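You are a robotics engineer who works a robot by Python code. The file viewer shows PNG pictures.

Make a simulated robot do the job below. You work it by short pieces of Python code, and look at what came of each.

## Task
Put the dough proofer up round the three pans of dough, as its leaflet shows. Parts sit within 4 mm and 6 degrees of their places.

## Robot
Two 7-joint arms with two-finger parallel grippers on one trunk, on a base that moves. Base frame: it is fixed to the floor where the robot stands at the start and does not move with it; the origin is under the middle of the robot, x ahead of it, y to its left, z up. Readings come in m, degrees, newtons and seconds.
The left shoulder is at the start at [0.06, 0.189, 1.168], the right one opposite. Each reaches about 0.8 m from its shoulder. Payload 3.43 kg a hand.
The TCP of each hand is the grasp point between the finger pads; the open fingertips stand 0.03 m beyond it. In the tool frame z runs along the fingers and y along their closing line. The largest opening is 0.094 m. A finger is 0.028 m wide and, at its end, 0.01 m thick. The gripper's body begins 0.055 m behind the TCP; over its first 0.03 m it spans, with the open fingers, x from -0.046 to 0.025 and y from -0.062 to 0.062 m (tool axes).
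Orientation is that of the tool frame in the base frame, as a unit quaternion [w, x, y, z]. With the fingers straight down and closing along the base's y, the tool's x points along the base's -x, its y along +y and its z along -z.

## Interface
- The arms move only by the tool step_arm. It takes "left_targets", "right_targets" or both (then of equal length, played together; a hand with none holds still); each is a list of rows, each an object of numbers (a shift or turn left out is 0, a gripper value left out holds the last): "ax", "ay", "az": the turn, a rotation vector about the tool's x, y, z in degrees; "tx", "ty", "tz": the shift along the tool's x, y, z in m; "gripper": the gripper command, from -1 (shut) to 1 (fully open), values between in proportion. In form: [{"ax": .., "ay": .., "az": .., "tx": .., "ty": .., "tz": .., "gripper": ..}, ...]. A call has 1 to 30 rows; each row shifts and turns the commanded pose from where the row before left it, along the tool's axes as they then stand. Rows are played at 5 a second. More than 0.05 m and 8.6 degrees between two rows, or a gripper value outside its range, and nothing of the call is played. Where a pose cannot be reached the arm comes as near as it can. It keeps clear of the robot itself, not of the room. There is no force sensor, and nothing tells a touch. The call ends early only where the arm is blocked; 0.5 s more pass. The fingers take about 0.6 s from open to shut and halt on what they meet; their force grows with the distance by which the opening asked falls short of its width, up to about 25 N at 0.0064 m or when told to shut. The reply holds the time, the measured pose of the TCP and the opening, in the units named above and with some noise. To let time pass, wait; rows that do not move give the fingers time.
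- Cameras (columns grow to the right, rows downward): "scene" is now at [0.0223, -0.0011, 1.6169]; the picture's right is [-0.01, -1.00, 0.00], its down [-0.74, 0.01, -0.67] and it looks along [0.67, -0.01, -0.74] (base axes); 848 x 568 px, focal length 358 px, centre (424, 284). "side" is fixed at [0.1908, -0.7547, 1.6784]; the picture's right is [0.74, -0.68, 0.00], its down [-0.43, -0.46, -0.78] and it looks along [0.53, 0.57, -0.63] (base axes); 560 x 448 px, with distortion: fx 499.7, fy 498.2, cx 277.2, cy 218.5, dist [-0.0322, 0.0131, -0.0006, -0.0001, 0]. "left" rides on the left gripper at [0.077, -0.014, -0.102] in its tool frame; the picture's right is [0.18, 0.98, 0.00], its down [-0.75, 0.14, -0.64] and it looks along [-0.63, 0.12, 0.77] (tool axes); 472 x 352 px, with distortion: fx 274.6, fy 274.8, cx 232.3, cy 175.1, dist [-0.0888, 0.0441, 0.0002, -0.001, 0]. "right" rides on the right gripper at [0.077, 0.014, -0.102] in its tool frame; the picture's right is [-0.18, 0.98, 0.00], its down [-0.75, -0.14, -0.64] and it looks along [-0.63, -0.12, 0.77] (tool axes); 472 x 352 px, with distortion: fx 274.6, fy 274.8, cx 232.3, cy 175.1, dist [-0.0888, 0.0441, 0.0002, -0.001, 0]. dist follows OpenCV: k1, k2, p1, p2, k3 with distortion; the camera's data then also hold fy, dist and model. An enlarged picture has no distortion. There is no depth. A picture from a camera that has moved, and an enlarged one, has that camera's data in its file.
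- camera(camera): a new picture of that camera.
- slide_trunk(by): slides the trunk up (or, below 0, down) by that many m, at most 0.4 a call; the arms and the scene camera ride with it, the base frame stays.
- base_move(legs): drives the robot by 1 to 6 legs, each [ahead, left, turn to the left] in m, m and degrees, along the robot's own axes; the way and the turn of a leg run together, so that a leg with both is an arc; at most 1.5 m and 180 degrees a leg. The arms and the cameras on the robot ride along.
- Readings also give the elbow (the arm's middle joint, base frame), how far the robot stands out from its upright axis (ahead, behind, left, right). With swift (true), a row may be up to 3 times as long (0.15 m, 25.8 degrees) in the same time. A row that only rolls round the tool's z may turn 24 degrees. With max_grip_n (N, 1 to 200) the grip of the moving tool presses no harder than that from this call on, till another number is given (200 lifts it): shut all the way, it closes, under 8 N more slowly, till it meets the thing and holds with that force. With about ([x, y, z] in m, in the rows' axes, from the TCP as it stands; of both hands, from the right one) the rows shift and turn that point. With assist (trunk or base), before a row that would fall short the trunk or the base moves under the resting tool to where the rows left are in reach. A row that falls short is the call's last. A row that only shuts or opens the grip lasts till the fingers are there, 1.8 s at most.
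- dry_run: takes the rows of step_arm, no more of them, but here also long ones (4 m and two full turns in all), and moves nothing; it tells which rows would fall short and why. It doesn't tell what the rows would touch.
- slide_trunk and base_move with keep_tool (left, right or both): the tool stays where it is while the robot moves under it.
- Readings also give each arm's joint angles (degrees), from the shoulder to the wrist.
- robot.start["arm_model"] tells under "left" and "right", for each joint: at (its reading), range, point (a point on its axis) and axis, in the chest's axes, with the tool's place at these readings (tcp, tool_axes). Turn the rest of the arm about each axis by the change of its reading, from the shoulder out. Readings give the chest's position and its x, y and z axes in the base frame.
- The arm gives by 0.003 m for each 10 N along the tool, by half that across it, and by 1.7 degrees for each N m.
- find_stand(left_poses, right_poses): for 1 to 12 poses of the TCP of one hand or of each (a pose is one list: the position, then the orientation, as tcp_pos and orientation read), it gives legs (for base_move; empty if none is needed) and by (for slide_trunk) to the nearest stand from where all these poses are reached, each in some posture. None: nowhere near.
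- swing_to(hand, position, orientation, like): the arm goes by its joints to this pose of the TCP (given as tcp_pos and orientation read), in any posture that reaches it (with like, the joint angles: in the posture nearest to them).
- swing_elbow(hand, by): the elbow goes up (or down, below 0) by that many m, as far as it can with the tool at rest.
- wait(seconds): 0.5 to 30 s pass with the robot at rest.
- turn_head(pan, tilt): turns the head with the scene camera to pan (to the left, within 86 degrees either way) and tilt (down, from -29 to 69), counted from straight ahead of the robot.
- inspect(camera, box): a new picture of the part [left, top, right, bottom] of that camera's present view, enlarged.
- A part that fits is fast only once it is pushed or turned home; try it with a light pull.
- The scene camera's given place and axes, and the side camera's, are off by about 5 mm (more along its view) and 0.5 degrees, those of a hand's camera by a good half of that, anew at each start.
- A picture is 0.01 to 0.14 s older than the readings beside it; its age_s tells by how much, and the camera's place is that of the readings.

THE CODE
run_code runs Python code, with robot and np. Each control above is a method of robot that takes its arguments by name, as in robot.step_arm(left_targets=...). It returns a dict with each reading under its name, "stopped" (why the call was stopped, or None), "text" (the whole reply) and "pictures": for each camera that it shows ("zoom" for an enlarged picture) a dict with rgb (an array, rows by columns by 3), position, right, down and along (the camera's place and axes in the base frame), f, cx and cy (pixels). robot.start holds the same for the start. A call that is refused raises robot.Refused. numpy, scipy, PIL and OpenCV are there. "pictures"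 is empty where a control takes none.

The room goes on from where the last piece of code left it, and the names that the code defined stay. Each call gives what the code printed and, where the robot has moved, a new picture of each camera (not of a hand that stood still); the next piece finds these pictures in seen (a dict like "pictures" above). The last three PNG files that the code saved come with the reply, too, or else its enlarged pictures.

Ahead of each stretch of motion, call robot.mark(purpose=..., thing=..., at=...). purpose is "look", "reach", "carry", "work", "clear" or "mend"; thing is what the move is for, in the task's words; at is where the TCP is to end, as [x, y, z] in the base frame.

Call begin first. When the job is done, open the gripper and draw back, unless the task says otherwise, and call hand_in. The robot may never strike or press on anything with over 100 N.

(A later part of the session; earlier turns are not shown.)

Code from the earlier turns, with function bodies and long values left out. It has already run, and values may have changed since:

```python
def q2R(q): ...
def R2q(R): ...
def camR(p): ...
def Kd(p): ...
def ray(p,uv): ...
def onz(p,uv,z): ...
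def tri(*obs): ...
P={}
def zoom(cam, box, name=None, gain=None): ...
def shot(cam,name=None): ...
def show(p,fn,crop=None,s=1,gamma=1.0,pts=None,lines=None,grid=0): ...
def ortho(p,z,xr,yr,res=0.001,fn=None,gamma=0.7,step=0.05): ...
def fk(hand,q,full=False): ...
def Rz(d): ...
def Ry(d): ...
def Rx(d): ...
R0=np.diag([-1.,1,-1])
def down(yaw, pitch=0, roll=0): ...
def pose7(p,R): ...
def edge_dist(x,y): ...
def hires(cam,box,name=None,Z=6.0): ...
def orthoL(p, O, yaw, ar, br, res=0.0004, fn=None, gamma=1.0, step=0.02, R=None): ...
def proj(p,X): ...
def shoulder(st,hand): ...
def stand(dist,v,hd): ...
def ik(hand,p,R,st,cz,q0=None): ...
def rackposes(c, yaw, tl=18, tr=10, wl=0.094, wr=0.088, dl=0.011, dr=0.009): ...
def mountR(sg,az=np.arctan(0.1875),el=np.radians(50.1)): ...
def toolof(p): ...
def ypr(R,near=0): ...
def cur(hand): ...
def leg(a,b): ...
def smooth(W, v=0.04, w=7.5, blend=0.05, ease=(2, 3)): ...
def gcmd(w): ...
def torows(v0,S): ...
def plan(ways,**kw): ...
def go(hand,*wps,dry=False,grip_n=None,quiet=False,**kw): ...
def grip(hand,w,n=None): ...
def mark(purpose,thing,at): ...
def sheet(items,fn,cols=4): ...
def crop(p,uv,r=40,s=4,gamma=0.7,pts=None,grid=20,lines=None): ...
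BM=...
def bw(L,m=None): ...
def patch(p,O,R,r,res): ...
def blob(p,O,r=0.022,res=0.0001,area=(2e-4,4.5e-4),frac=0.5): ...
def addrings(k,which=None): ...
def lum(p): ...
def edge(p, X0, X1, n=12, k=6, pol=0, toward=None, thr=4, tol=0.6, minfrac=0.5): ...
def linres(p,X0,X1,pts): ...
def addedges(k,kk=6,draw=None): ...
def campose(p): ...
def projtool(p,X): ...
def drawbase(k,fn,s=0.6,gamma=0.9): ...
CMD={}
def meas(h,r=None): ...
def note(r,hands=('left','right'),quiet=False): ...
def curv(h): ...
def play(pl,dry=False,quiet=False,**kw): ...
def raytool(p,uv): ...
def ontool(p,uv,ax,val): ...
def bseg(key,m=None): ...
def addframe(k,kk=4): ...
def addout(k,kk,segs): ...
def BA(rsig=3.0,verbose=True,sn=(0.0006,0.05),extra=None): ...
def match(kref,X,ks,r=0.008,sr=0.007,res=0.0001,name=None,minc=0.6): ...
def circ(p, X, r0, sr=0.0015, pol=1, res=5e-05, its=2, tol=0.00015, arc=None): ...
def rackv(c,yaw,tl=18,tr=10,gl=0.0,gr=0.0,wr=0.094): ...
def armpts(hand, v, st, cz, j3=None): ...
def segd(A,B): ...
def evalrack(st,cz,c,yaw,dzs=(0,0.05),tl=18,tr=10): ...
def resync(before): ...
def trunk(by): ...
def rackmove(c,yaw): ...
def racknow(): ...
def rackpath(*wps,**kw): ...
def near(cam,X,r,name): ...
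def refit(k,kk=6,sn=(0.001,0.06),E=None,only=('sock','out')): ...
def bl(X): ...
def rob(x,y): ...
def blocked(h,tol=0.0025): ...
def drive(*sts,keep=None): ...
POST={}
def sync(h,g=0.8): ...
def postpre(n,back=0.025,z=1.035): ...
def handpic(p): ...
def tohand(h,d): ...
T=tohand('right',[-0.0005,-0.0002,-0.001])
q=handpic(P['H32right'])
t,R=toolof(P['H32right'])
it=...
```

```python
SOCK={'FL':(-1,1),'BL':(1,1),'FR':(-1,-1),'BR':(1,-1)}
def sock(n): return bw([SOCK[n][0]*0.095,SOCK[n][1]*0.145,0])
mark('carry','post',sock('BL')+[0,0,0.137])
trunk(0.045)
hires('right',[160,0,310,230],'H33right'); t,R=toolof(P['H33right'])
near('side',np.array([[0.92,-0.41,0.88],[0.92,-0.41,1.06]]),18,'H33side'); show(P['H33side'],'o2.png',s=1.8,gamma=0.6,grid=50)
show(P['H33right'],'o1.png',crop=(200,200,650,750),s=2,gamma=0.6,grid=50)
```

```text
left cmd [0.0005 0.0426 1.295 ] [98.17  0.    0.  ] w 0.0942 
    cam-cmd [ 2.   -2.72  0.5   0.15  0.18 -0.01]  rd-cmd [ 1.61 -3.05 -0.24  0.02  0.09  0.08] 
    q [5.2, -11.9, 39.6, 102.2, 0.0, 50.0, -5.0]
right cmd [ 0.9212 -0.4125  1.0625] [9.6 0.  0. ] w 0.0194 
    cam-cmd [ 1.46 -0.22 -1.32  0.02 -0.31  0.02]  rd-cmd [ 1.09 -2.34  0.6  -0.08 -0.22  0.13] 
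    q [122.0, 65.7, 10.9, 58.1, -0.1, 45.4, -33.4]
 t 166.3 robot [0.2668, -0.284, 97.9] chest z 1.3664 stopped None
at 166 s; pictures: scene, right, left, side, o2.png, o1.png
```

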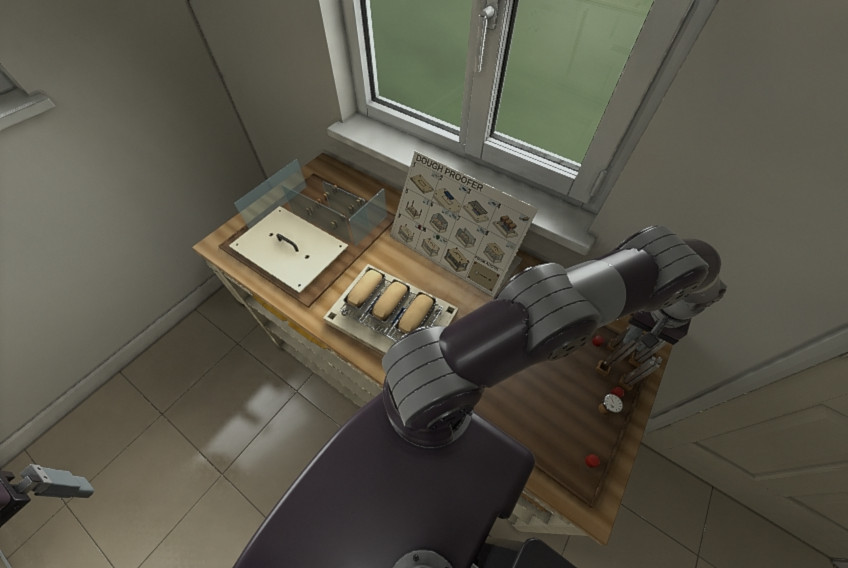

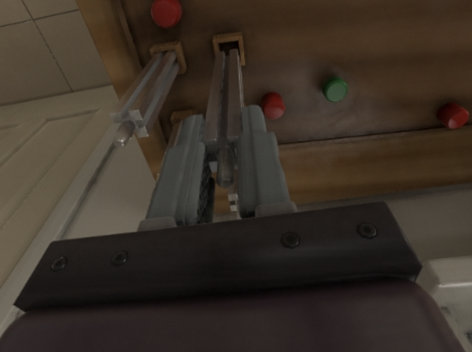

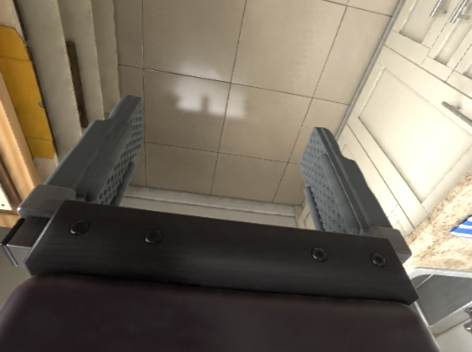

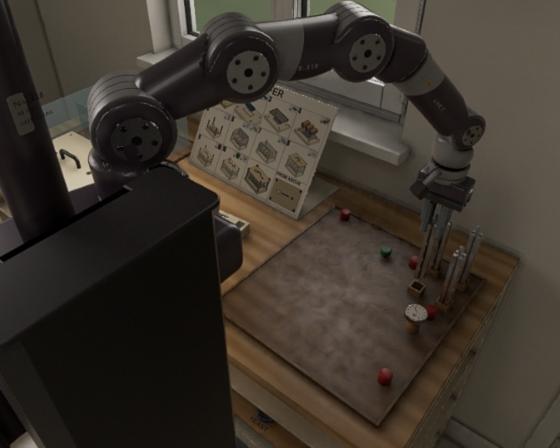

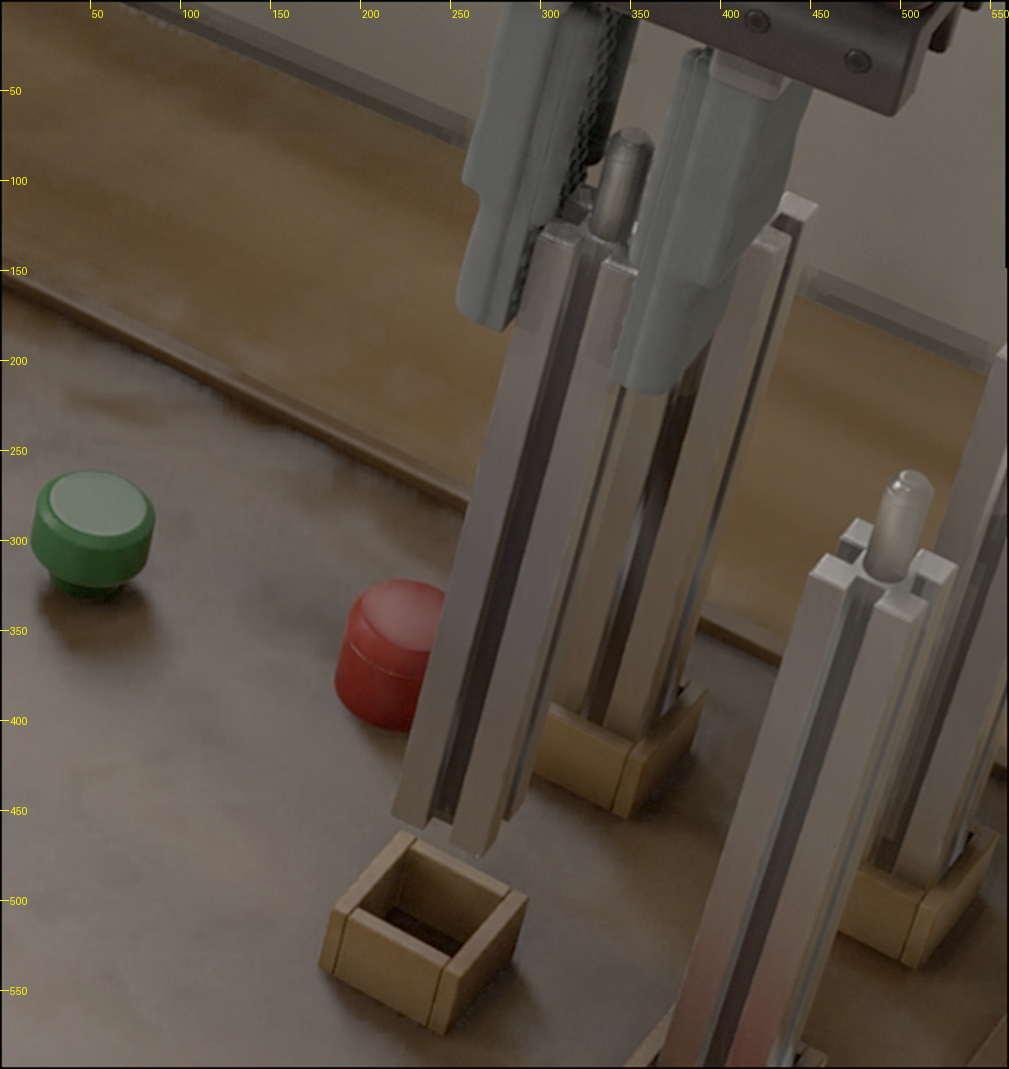

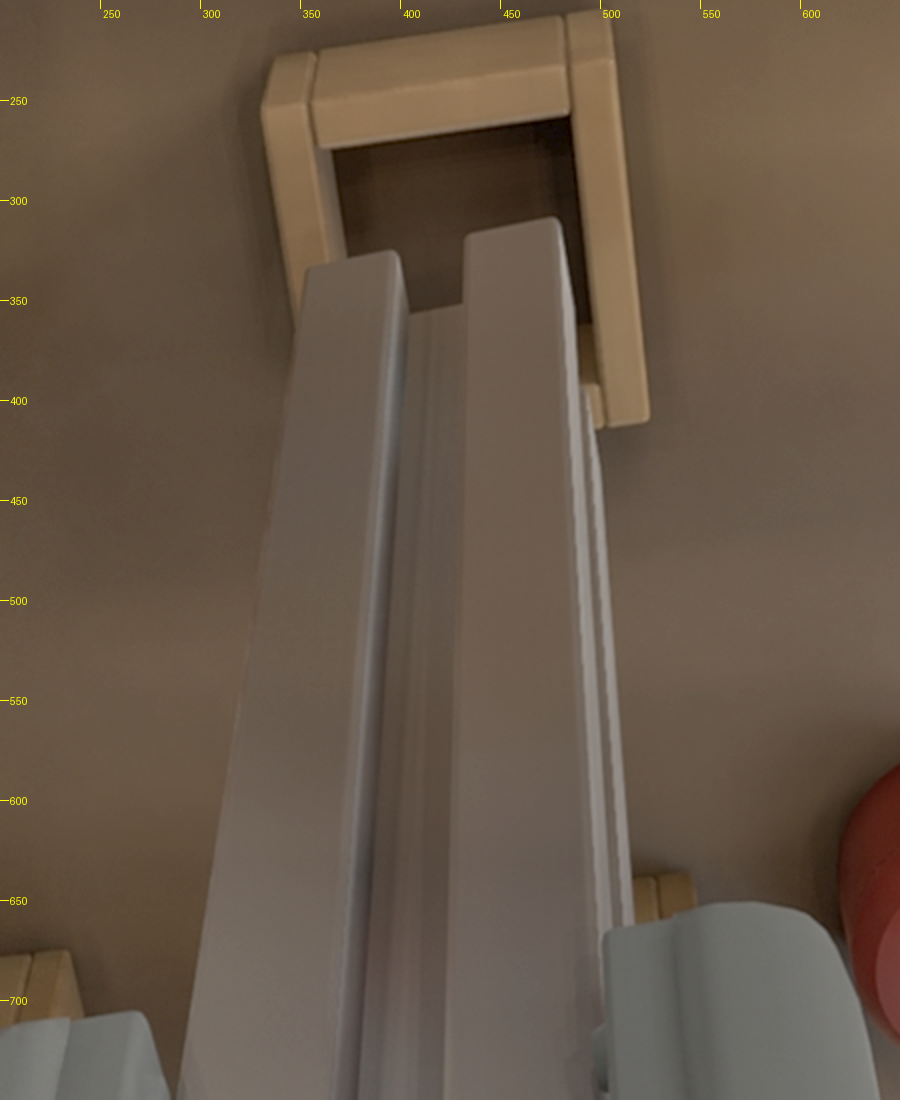

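```python
p=P['H33right']; t,R=toolof(p)
for u,w in[((480,307),(216.5,456)),((352.5,333.5),(269,475.5))]:
    X,e=tri((p,u),(P['H33side'],w)); print(X,e,R0@R.T@(X-t))
q=handpic(p)
for z in(-0.158,-0.160,-0.162): print(z,onz(q,(480,307),z),onz(q,(352.5,333.5),z))
S=sock('BL'); yw=BM['yaw']
way=[(0.89,-0.39,1.075),tuple(bw([0.125,-0.14,0])[:2])+(1.078,yw),tuple(bw([0.108,0.10,0])[:2])+(1.075,yw),(S[0],S[1],1.07),(S[0],S[1],0.8828+0.160+0.005)]
pl=plan({'right':way},v=0.035,blend=[0.03,0.1,0.04,0.01],ease=(3,5)); r=play(pl,dry=True)
print((bl(pl['right'][1][:,:3])*1000).round(0))
```

```text
[ 0.9121 -0.4048  0.8975] [0.0008 0.0008] [-0.0082  0.0094 -0.1638]
[ 0.9149 -0.4247  0.9006] [0.0009 0.0009] [-0.0088 -0.0106 -0.1607]
-0.158 [-0.0101  0.0103 -0.158 ] [-0.0099 -0.0096 -0.158 ]
-0.16 [-0.0095  0.0103 -0.16  ] [-0.0094 -0.0098 -0.16  ]
-0.162 [-0.009   0.0102 -0.162 ] [-0.0088 -0.01   -0.162 ]
26 rows; dry: every row is in reach
[[ 146. -579.  182.]
 [ 136. -566.  188.]
 [ 128. -542.  192.]
 [ 127. -508.  193.]
 [ 126. -473.  193.]
 [ 126. -438.  193.]
 [ 126. -404.  193.]
 [ 126. -369.  194.]
 [ 126. -335.  194.]
 [ 126. -300.  194.]
 [ 126. -266.  194.]
 [ 125. -231.  195.]
 [ 125. -197.  195.]
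 [ 124. -162.  195.]
 [ 123. -128.  195.]
 [ 121.  -93.  194.]
 [ 119.  -58.  194.]
 [ 117.  -24.  194.]
 [ 114.   10.  193.]
 [ 112.   45.  193.]
 [ 109.   79.  192.]
 [ 105.  108.  191.]
 [  99.  130.  189.]
 [  95.  144.  182.]
 [  95.  145.  171.]
 [  95.  145.  165.]]
at 166 s; pictures: scene, side
```

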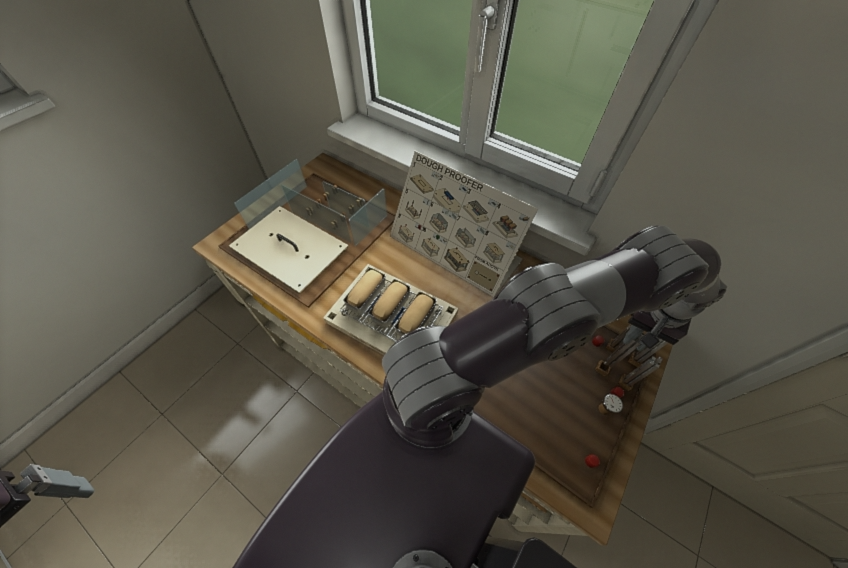

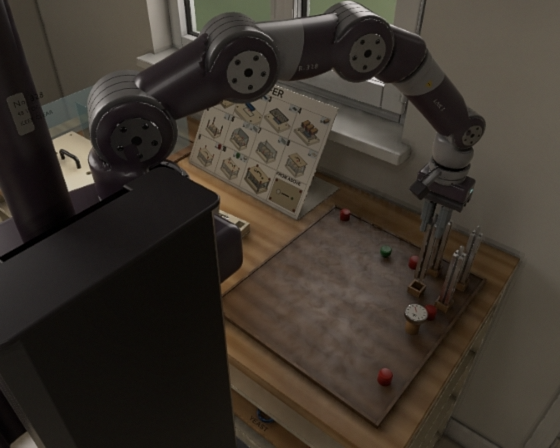

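```python
play(pl)
hires('right',[60,0,420,150],'H34right'); q=handpic(P['H34right'])
show(P['H34right'],'o1.png',s=0.6,gamma=0.9,grid=100)
near('scene',np.array([sock('BL'),sock('BL')+[0,0,0.05]]),30,'H34scene'); show(P['H34scene'],'o2.png',s=1.2)
```

```text
26 rows
right cmd [0.6966 0.2844 1.0478] [13.41  0.    0.  ] w 0.0196 
    cam-cmd [-2.16  0.83 -0.13 -0.18  0.07  0.06]  rd-cmd [-2.5  -1.1   1.3  -0.08  0.13  0.1 ] 
    q [35.5, 72.9, 8.6, 48.4, 0.0, 49.9, 49.2]
 t 172.0 robot [0.2668, -0.284, 97.9] chest z 1.3652 stopped None
at 172 s; pictures: scene, right, side, o1.png, o2.png
```

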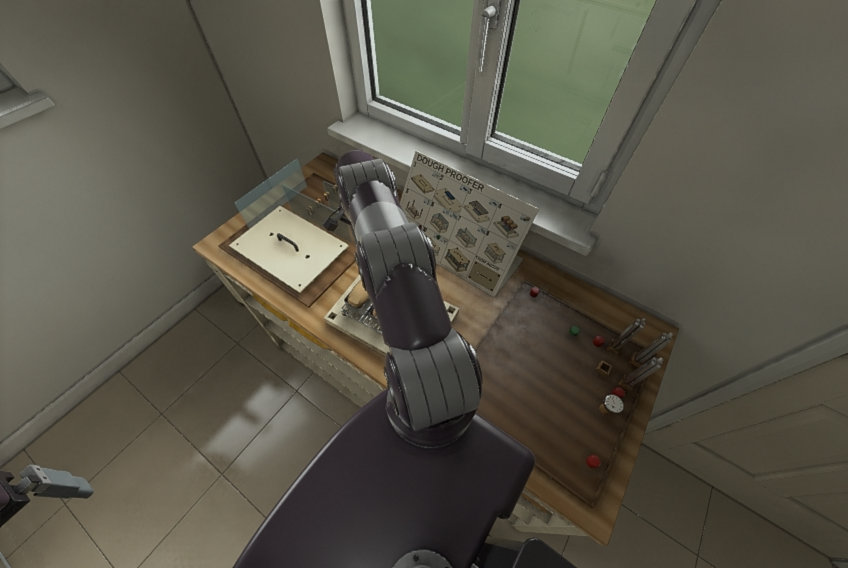

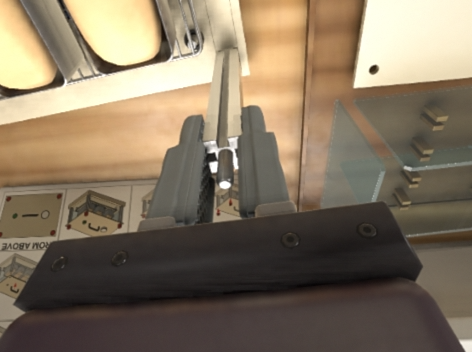

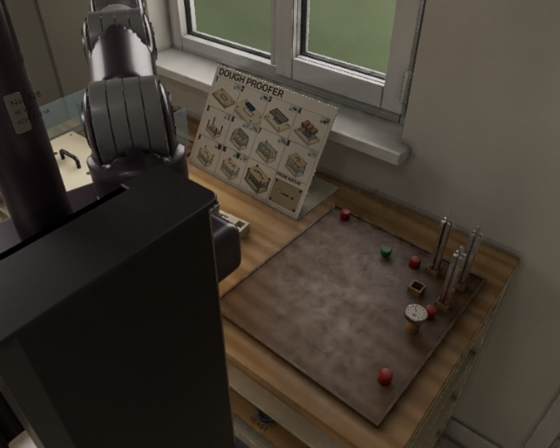

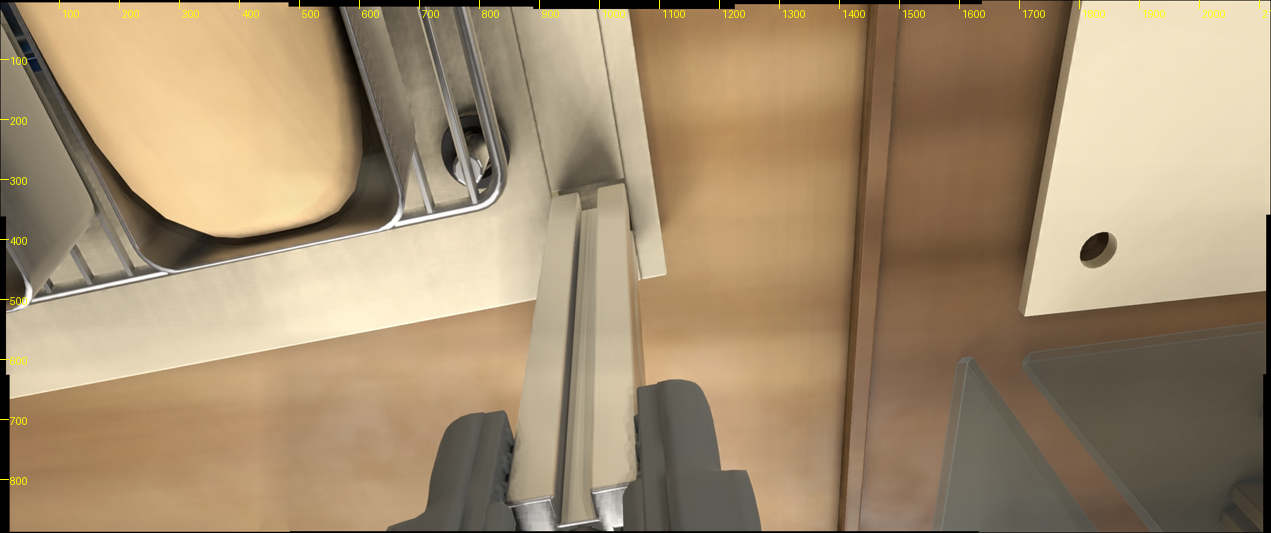

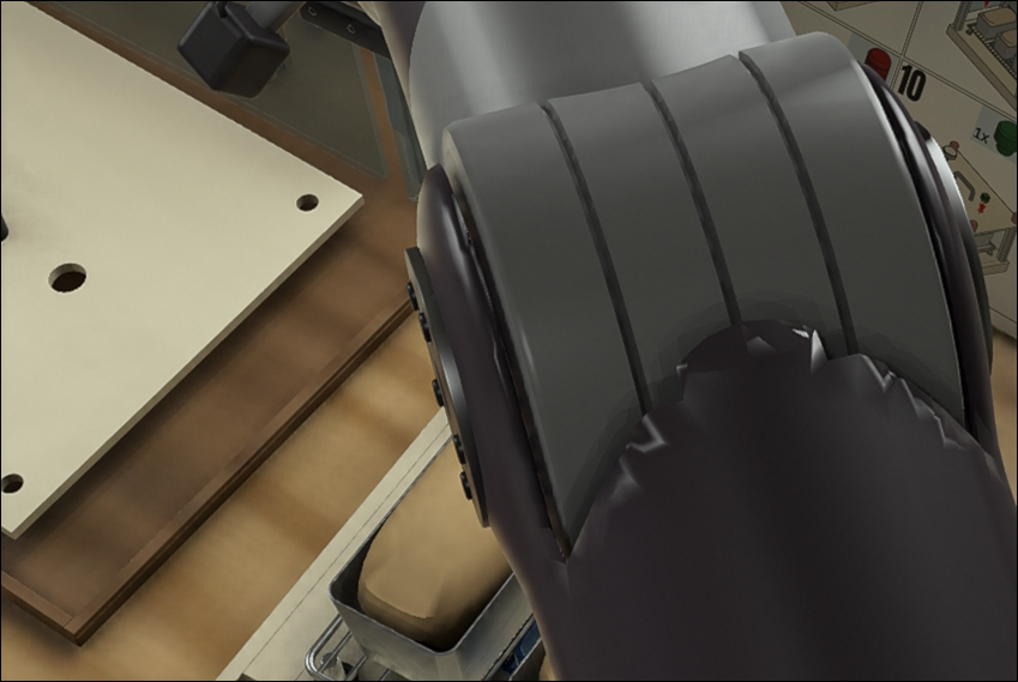

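```python
def zbase(h='right'):
    a,b=meas(h); return BM['z']-(a[2]+b[2]+CMD[h][2])/3
zb=zbase(); print(zb)
it=[orthoL(q,(0,0,z),0,(-0.02,0.024),(-0.018,0.024),0.00006,None,gamma=1,step=0.002) for z in(zb,-0.160)]
sheet(it,'o1.png',2)
```

```text
-0.16538497724545098
at 172 s; pictures: o1.png
```

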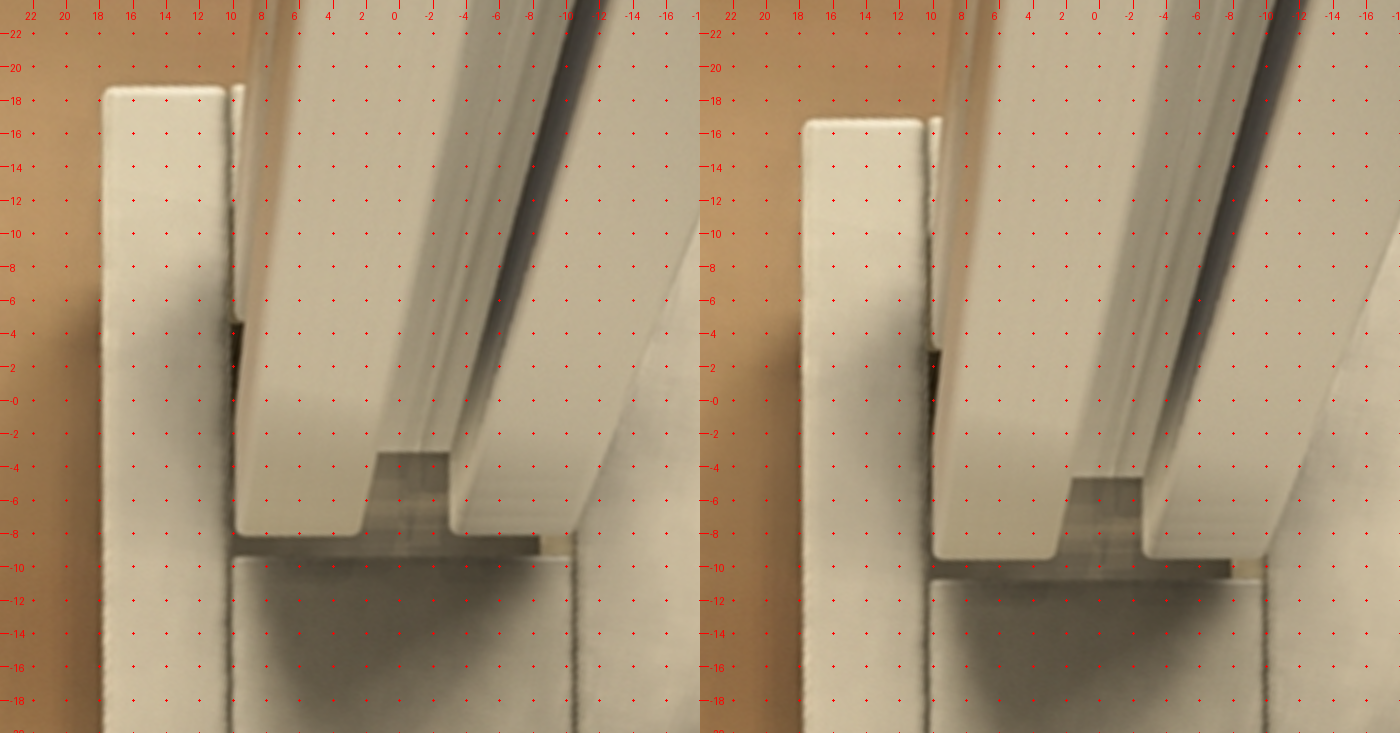

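```python
def mv(h,d,dyaw=0,**kw):
    T=CMD[h][:3]+Rz(CMD[h][3])@np.array(d)/1000; return (T[0],T[1],T[2],CMD[h][3]+dyaw)
def lookfoot(name,zf=-0.160,fn='o1.png',h='right'):
    hires(h,[160,0,310,120],name); q=handpic(P[name]); zb=zbase(h); print('base plane',round(zb*1000,1))
    sheet([orthoL(q,(0,0,z),0,(-0.02,0.024),(-0.022,0.022),0.00007,None,gamma=1,step=0.002) for z in(zb,zf)],fn,2); return q
mark('carry','post',sock('BL')+[0,0,0.137])
go('right',mv('right',(0.6,-0.2,-2.5)),mv('right',(0.6,-0.2,-8.4)),v=0.002,blend=0.001,ease=(0,0))
q=lookfoot('H35right')
```

```text
5 rows
right cmd [0.6972 0.2843 1.0394] [13.41  0.    0.  ] w 0.0197 
    cam-cmd [-2.   -2.37  0.79 -0.06  0.12  0.32]  rd-cmd [-0.53 -2.14  1.3   0.03  0.05  0.46] 
    q [35.8, 73.7, 9.0, 48.2, 0.3, 48.7, 48.7]
 t 174.2 robot [0.2668, -0.284, 97.9] chest z 1.3652 stopped None
base plane -157.3
at 174 s; pictures: scene, right, side, o1.png
```

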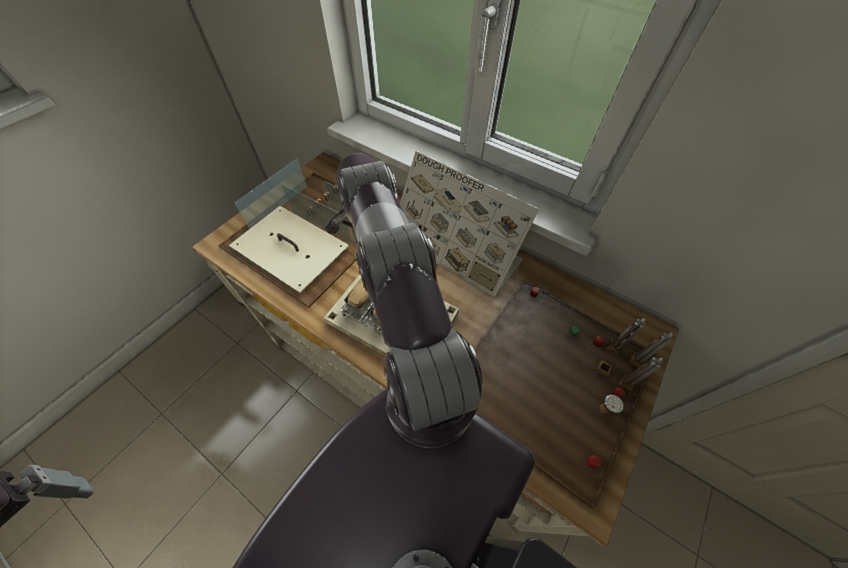

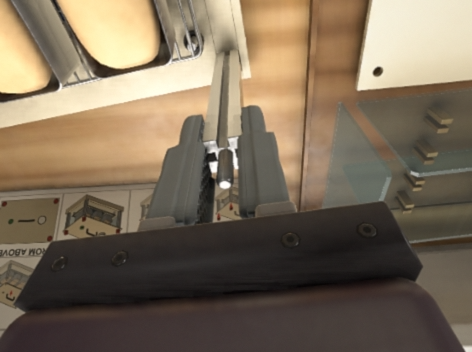

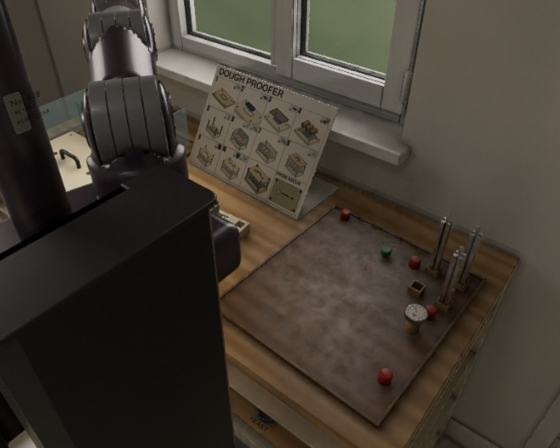

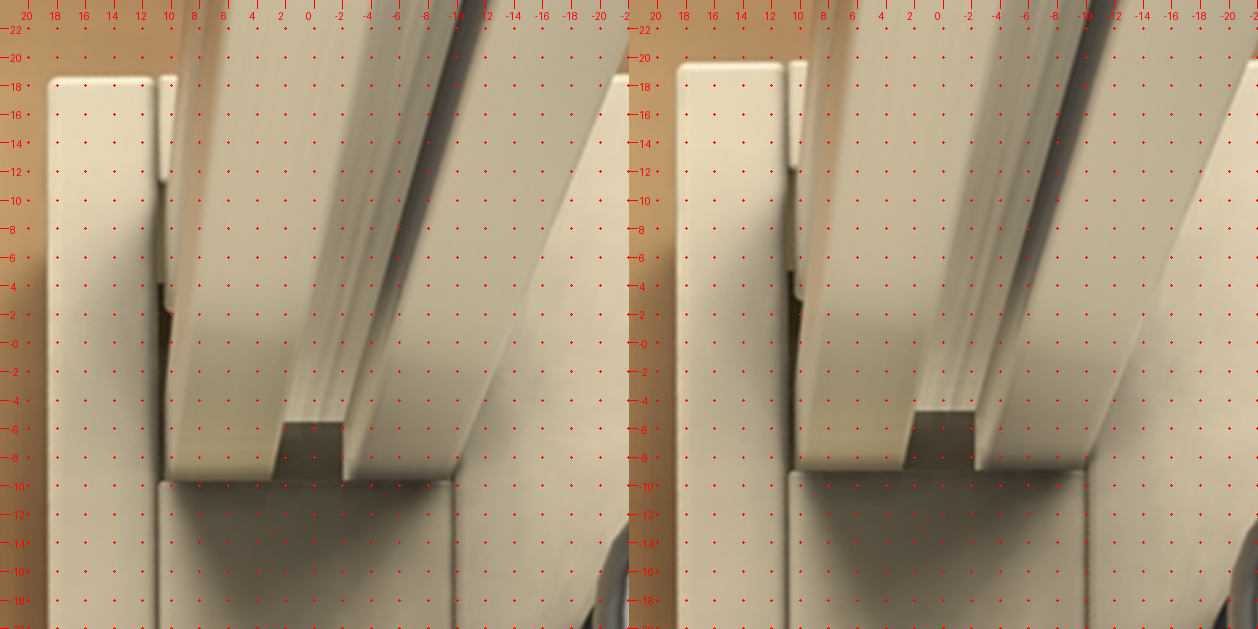

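```python
mark('work','post',sock('BL')+[0,0,0.138])
go('right',mv('right',(0.3,0.6,-8)),mv('right',(0.3,0.6,-23.5)),v=0.005,blend=0.003,ease=(1,2))
hires('right',[160,0,310,230],'H36right'); q=handpic(P['H36right']); zb=zbase(); print(zb)
sheet([orthoL(q,(0,0,z),0,(-0.02,0.024),(-0.022,0.022),0.00007,None,gamma=1,step=0.002) for z in(zb,-0.010)],'o1.png',2)
```

```text
7 rows
right cmd [0.6974 0.285  1.0159] [13.41  0.    0.  ] w 0.0194 
    cam-cmd [-1.17 -0.79  5.19  0.37 -0.01 -0.02]  rd-cmd [-1.78 -2.2   6.1   0.37 -0.    0.  ] 
    q [35.7, 78.4, 7.5, 44.2, 0.1, 49.9, 48.5]
 t 175.8 robot [0.2668, -0.284, 97.9] chest z 1.3659 stopped None
-0.13685813747146502
at 176 s; pictures: scene, right, side, o1.png
```

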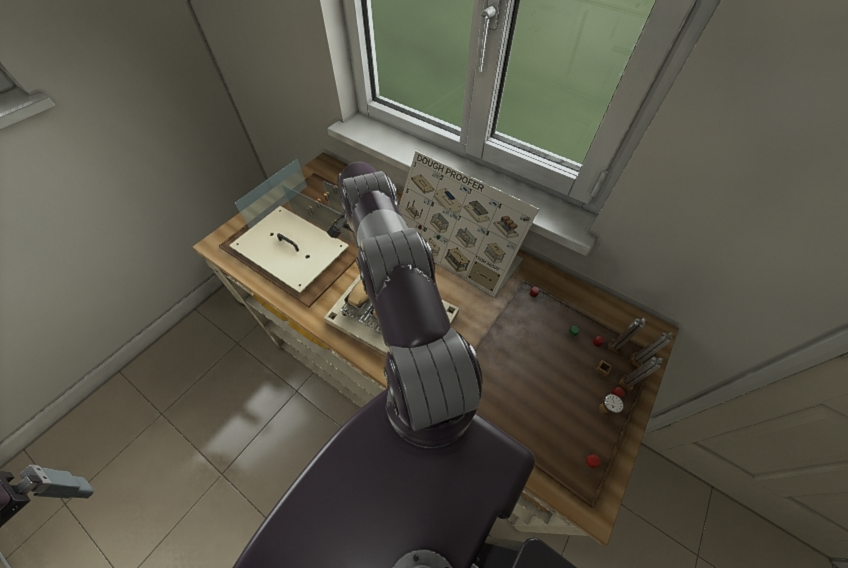

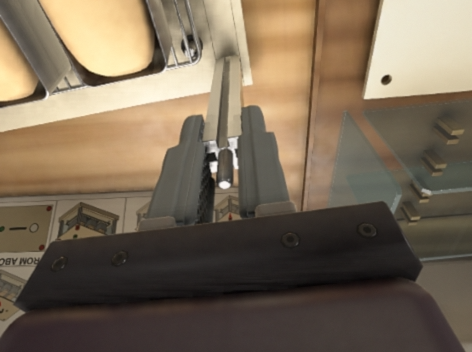

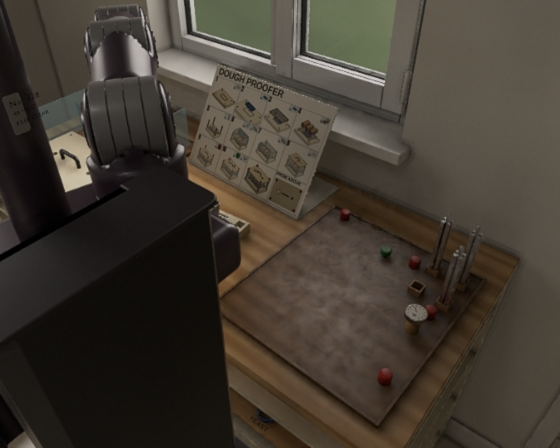

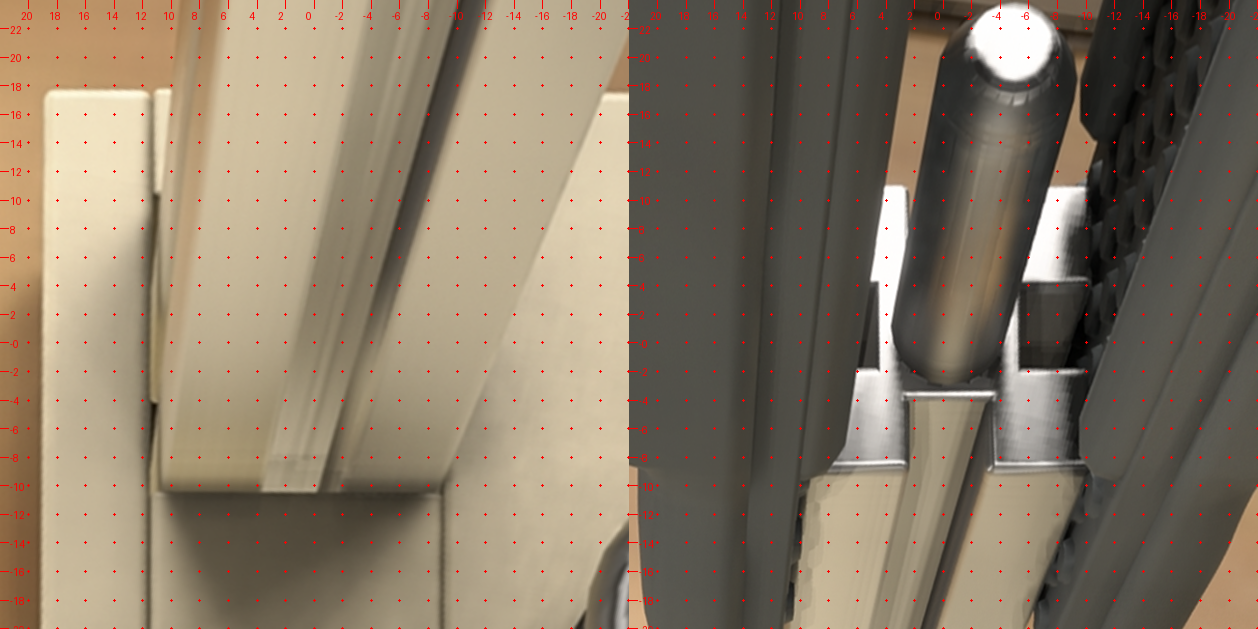

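```python
mark('work','post',CMD['right'][:3]+[0,0,0.0085])
go('right',mv('right',(0,0.3,8.2)),v=0.004,ease=(0,1))
hires('right',[160,0,420,230],'H37right'); q=handpic(P['H37right']); print(zbase())
q0=handpic(P['H36right'])
sheet([orthoL(x,(0,0,-0.1387),0,(-0.02,0.024),(-0.022,0.022),0.00007,None,gamma=1,step=0.002) for x in(q0,q)],'o1.png',2)
```

```text
3 rows
right cmd [0.6973 0.2853 1.0241] [13.41  0.    0.  ] w 0.0194 
    cam-cmd [-1.5  -0.93  0.99  0.38 -0.04 -0.17]  rd-cmd [-1.71 -1.19  2.2   0.37 -0.01 -0.11] 
    q [35.6, 77.4, 7.8, 45.0, 0.0, 49.9, 48.6]
 t 176.7 robot [0.2668, -0.284, 97.9] chest z 1.3667 stopped None
-0.1423554450676512
at 177 s; pictures: scene, right, side, o1.png
```

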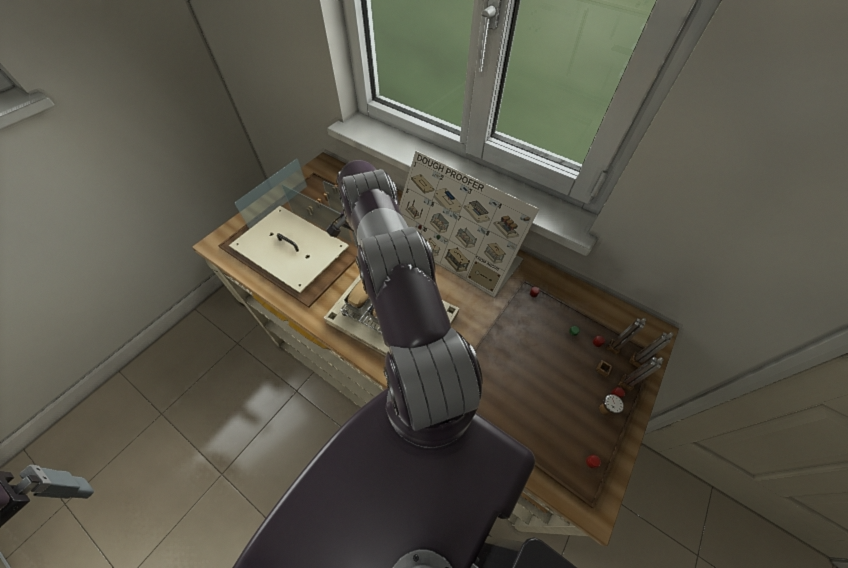

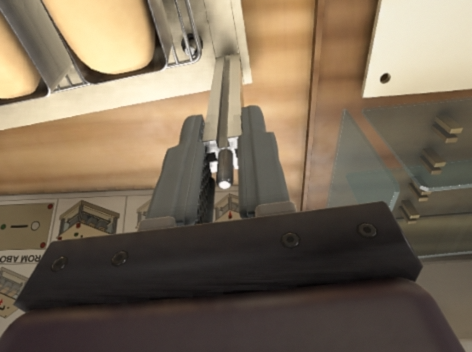

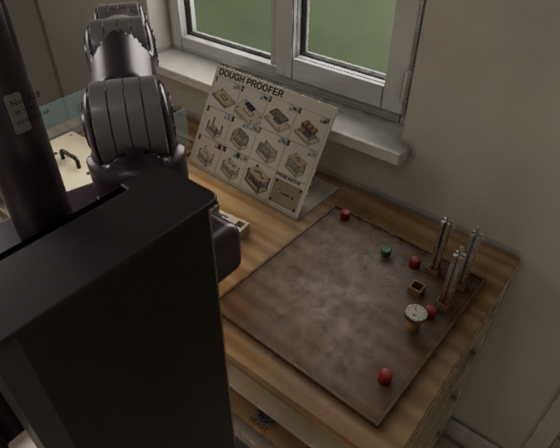

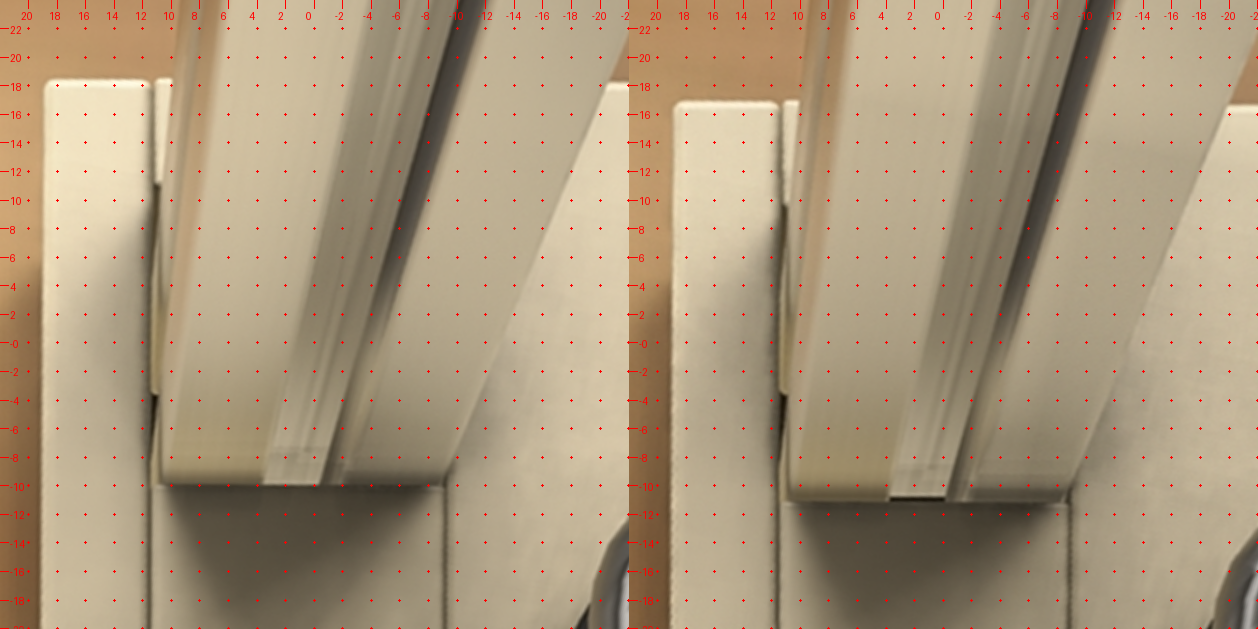

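```python
def vplane(p,O,yaw,zr,br,res=0.0001,gamma=0.7,step=0.002):
    # vertical plane through O facing -a; picture up = z, left = b
    R=Rz(yaw)@np.array([[0,0,-1.],[0,1,0],[1,0,0]])
    return orthoL(p,O,0,zr,br,res,None,gamma=gamma,step=step,R=R)
it=[vplane(P['H17scene'],bw([-0.095+0.0104,b*0.145,0]),BM['yaw'],(-0.034,0.004),(-0.016,0.016)) for b in(1,-1)]
it+=[vplane(P['H17left'],bw([-0.095+0.0104,0.145,0]),BM['yaw'],(-0.034,0.004),(-0.016,0.016))]
it+=[vplane(P['H0scene'],bw([-BM['A'],-0.145,0]),BM['yaw'],(-0.034,0.004),(-0.02,0.016))]
sheet(it,'o1.png',4)
show(P['H17left'],'o2.png',s=0.45,gamma=1)
```

```text
at 177 s; pictures: o1.png, o2.png
```

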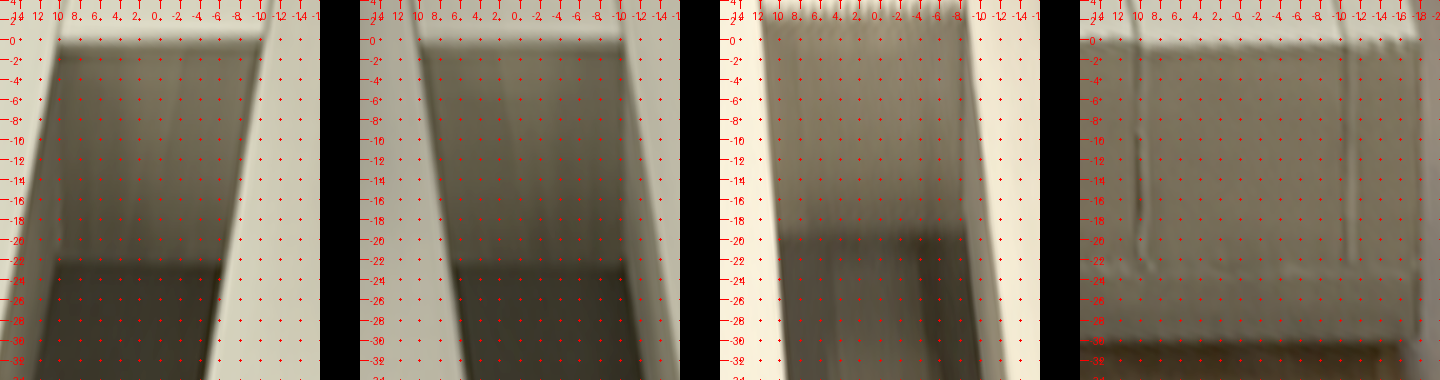

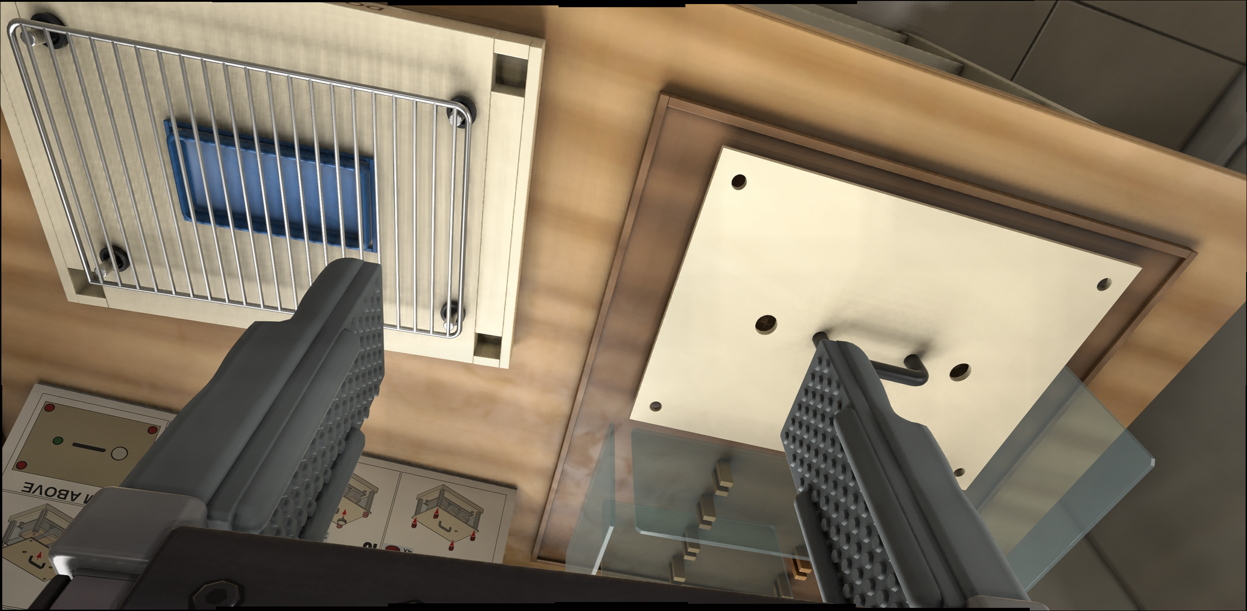

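```python
mark('work','post',sock('BL')+[0,0,0.138])
go('right',(None,None,1.0100),v=0.005,ease=(1,2))
hires('right',[160,0,310,230],'H38right')
go('right',(None,None,1.0232),v=0.006,ease=(0,1))
hires('right',[160,0,310,230],'H39right')
sheet([orthoL(handpic(P[k]),(0,0,z),0,(-0.02,0.024),(-0.022,0.022),0.0001,None,gamma=1,step=0.002) for z in(-0.1387,-0.010) for k in('H36right','H38right','H39right')],'o1.png',3)
```

```text
5 rows
right cmd [0.6973 0.2853 1.01  ] [13.41  0.    0.  ] w 0.0197 
    cam-cmd [-0.75 -0.4  10.97  0.35  0.18 -0.07]  rd-cmd [-0.91 -1.09 13.3   0.37  0.13  0.1 ] 
    q [35.6, 79.4, 7.0, 43.1, -0.1, 50.5, 48.7]
 t 178.0 robot [0.2668, -0.284, 97.9] chest z 1.3668 stopped None
3 rows
right cmd [0.6973 0.2853 1.0232] [13.41  0.    0.  ] w 0.0196 
    cam-cmd [-0.91 -2.26  0.29  0.34 -0.    0.01]  rd-cmd [-0.31 -0.99  1.1   0.26 -0.    0.  ] 
    q [35.7, 77.4, 8.0, 45.0, 0.2, 49.5, 48.5]
 t 179.0 robot [0.2668, -0.284, 97.9] chest z 1.3662 stopped None
at 179 s; pictures: scene, side, o1.png
```

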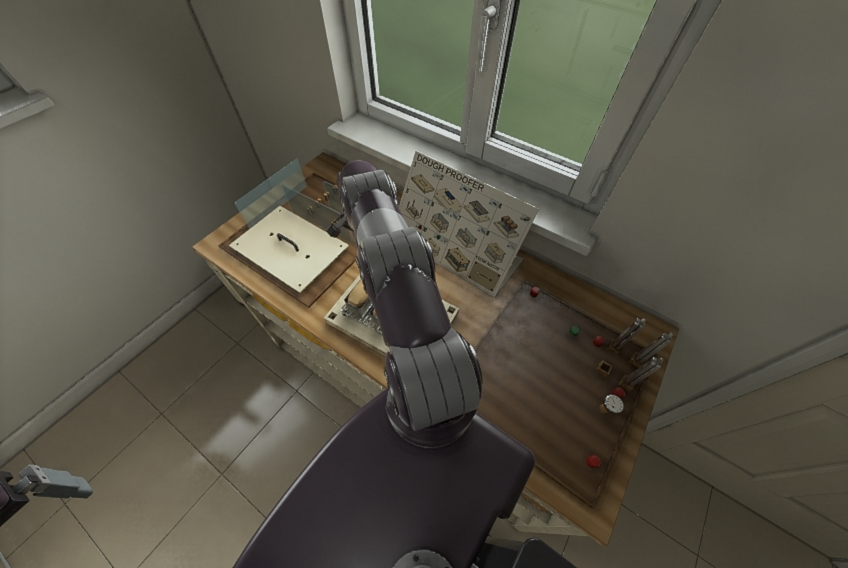

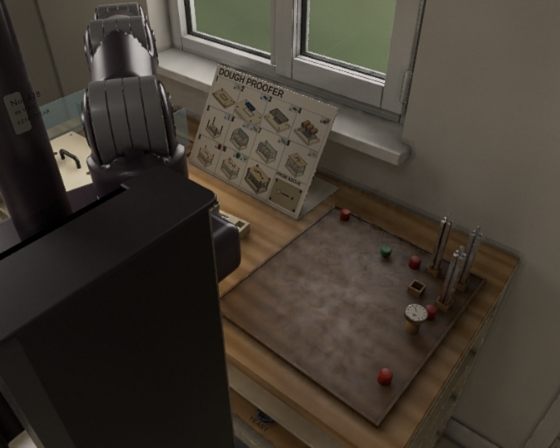

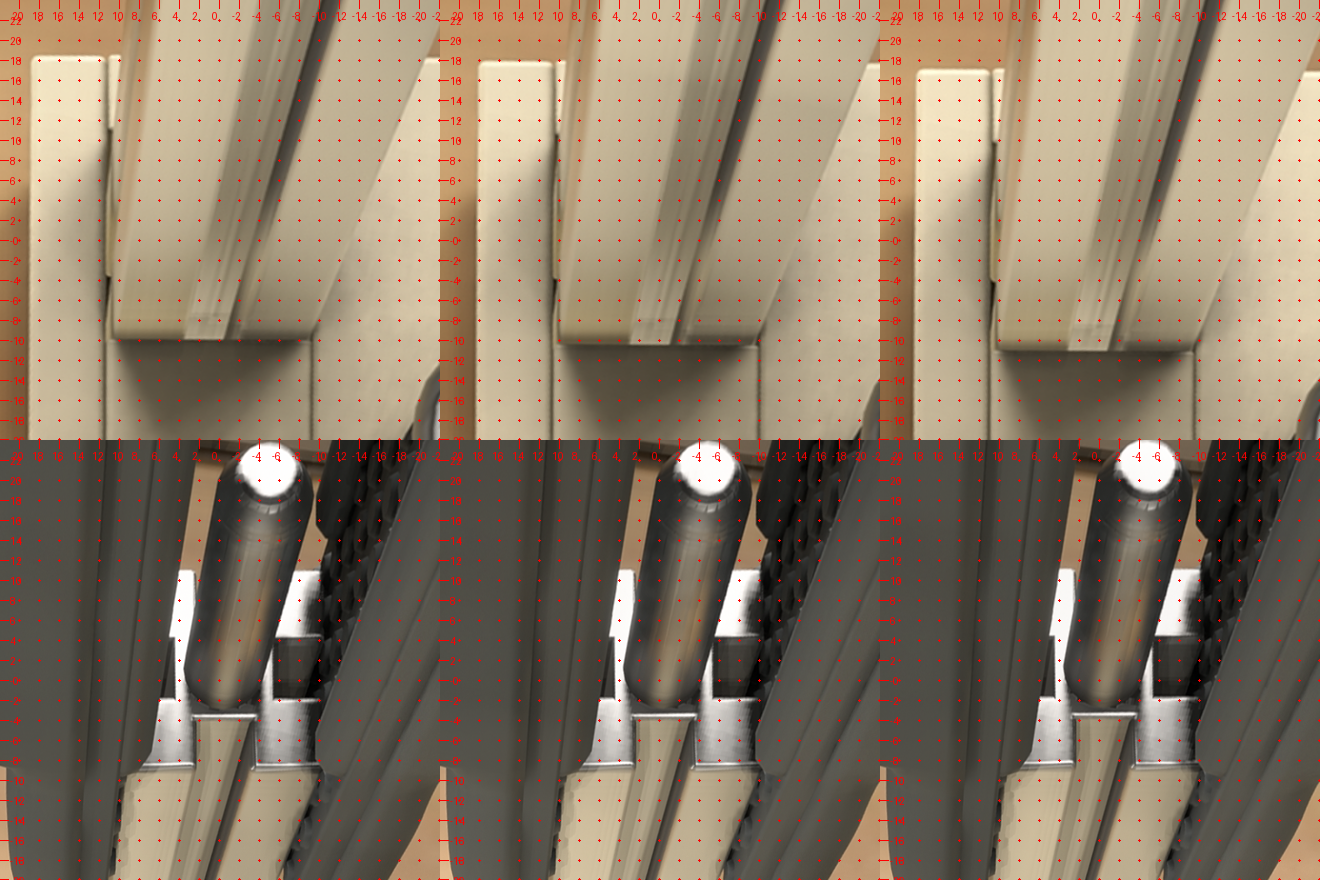

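```python
mark('work','post',sock('BL')+[0,0,0.138])
go('right',(None,None,1.0205),v=0.004,ease=(0,0),quiet=True)
mark('clear','post',sock('BL')+[0,0,0.2])
grip('right',0.04)
go('right',(None,None,1.075),v=0.03,ease=(1,1),quiet=True)
hires('right',[140,0,330,200],'H40right'); q=handpic(P['H40right']); zb=zbase()
sheet([orthoL(q,(0,0,z),0,(-0.02,0.024),(-0.022,0.022),0.00007,None,gamma=1,step=0.002) for z in(zb,zb+0.128)],'o1.png',2)
POST['XL']=POST.pop('FL'); POST['XR']=POST.pop('FR')
mark('reach','post',(POST['XL'][0],POST['XL'][1],1.017))
drive(stand(0.256,-0.52,98.33))
pre=postpre('XL',back=0.02,z=1.04)
way=[(0.80,-0.12,1.085),(pre[0]-0.06,pre[1]+0.03,1.07,6.5),pre]
pl=plan({'right':way},blend=[0.1,0.05]); r=play(pl,dry=True)
```

```text
right cmd [0.6973 0.2853 1.0205] [13.41  0.    0.  ] w 0.0404 
    cam-cmd [-0.54 -0.52  1.65  0.33 -0.06 -0.12]  rd-cmd [-0.51 -1.59  2.7   0.26 -0.13 -0.1 ] 
    q [35.7, 77.8, 7.9, 44.7, 0.0, 49.7, 48.6]
 t 180.2 robot [0.2668, -0.284, 97.9] chest z 1.3663 stopped None
left cmd [ 0.0327 -0.1642  1.2955] [98.63  0.    0.  ] w 0.0942 
    cam-cmd [-0.3   0.16 -0.17  0.02  0.2  -0.03]  rd-cmd [ 0.3  -0.16  0.17 -0.03  0.25  0.06] 
    q [5.3, -12.2, 39.5, 102.4, 0.0, 50.1, -5.1]
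right cmd [0.7271 0.0826 1.0772] [14.04  0.    0.  ] w 0.0404 
    cam-cmd [-0.44  0.28 -0.89  0.02  0.   -0.04]  rd-cmd [ 0.44 -0.28  0.89 -0.03 -0.11  0.01] 
    q [35.8, 68.9, 8.8, 50.5, 0.0, 51.8, 48.5]
 t 183.4 robot [0.2956, -0.4892, 98.5] chest z 1.3665 stopped None
 ROB [ 0.2982 -0.4883 98.3781] edge dist 0.2557 stands out [0.555, 0.263, 0.277, 0.561]
17 rows; dry: every row is in reach
at 183 s; pictures: scene, right, left, side, o1.png
```

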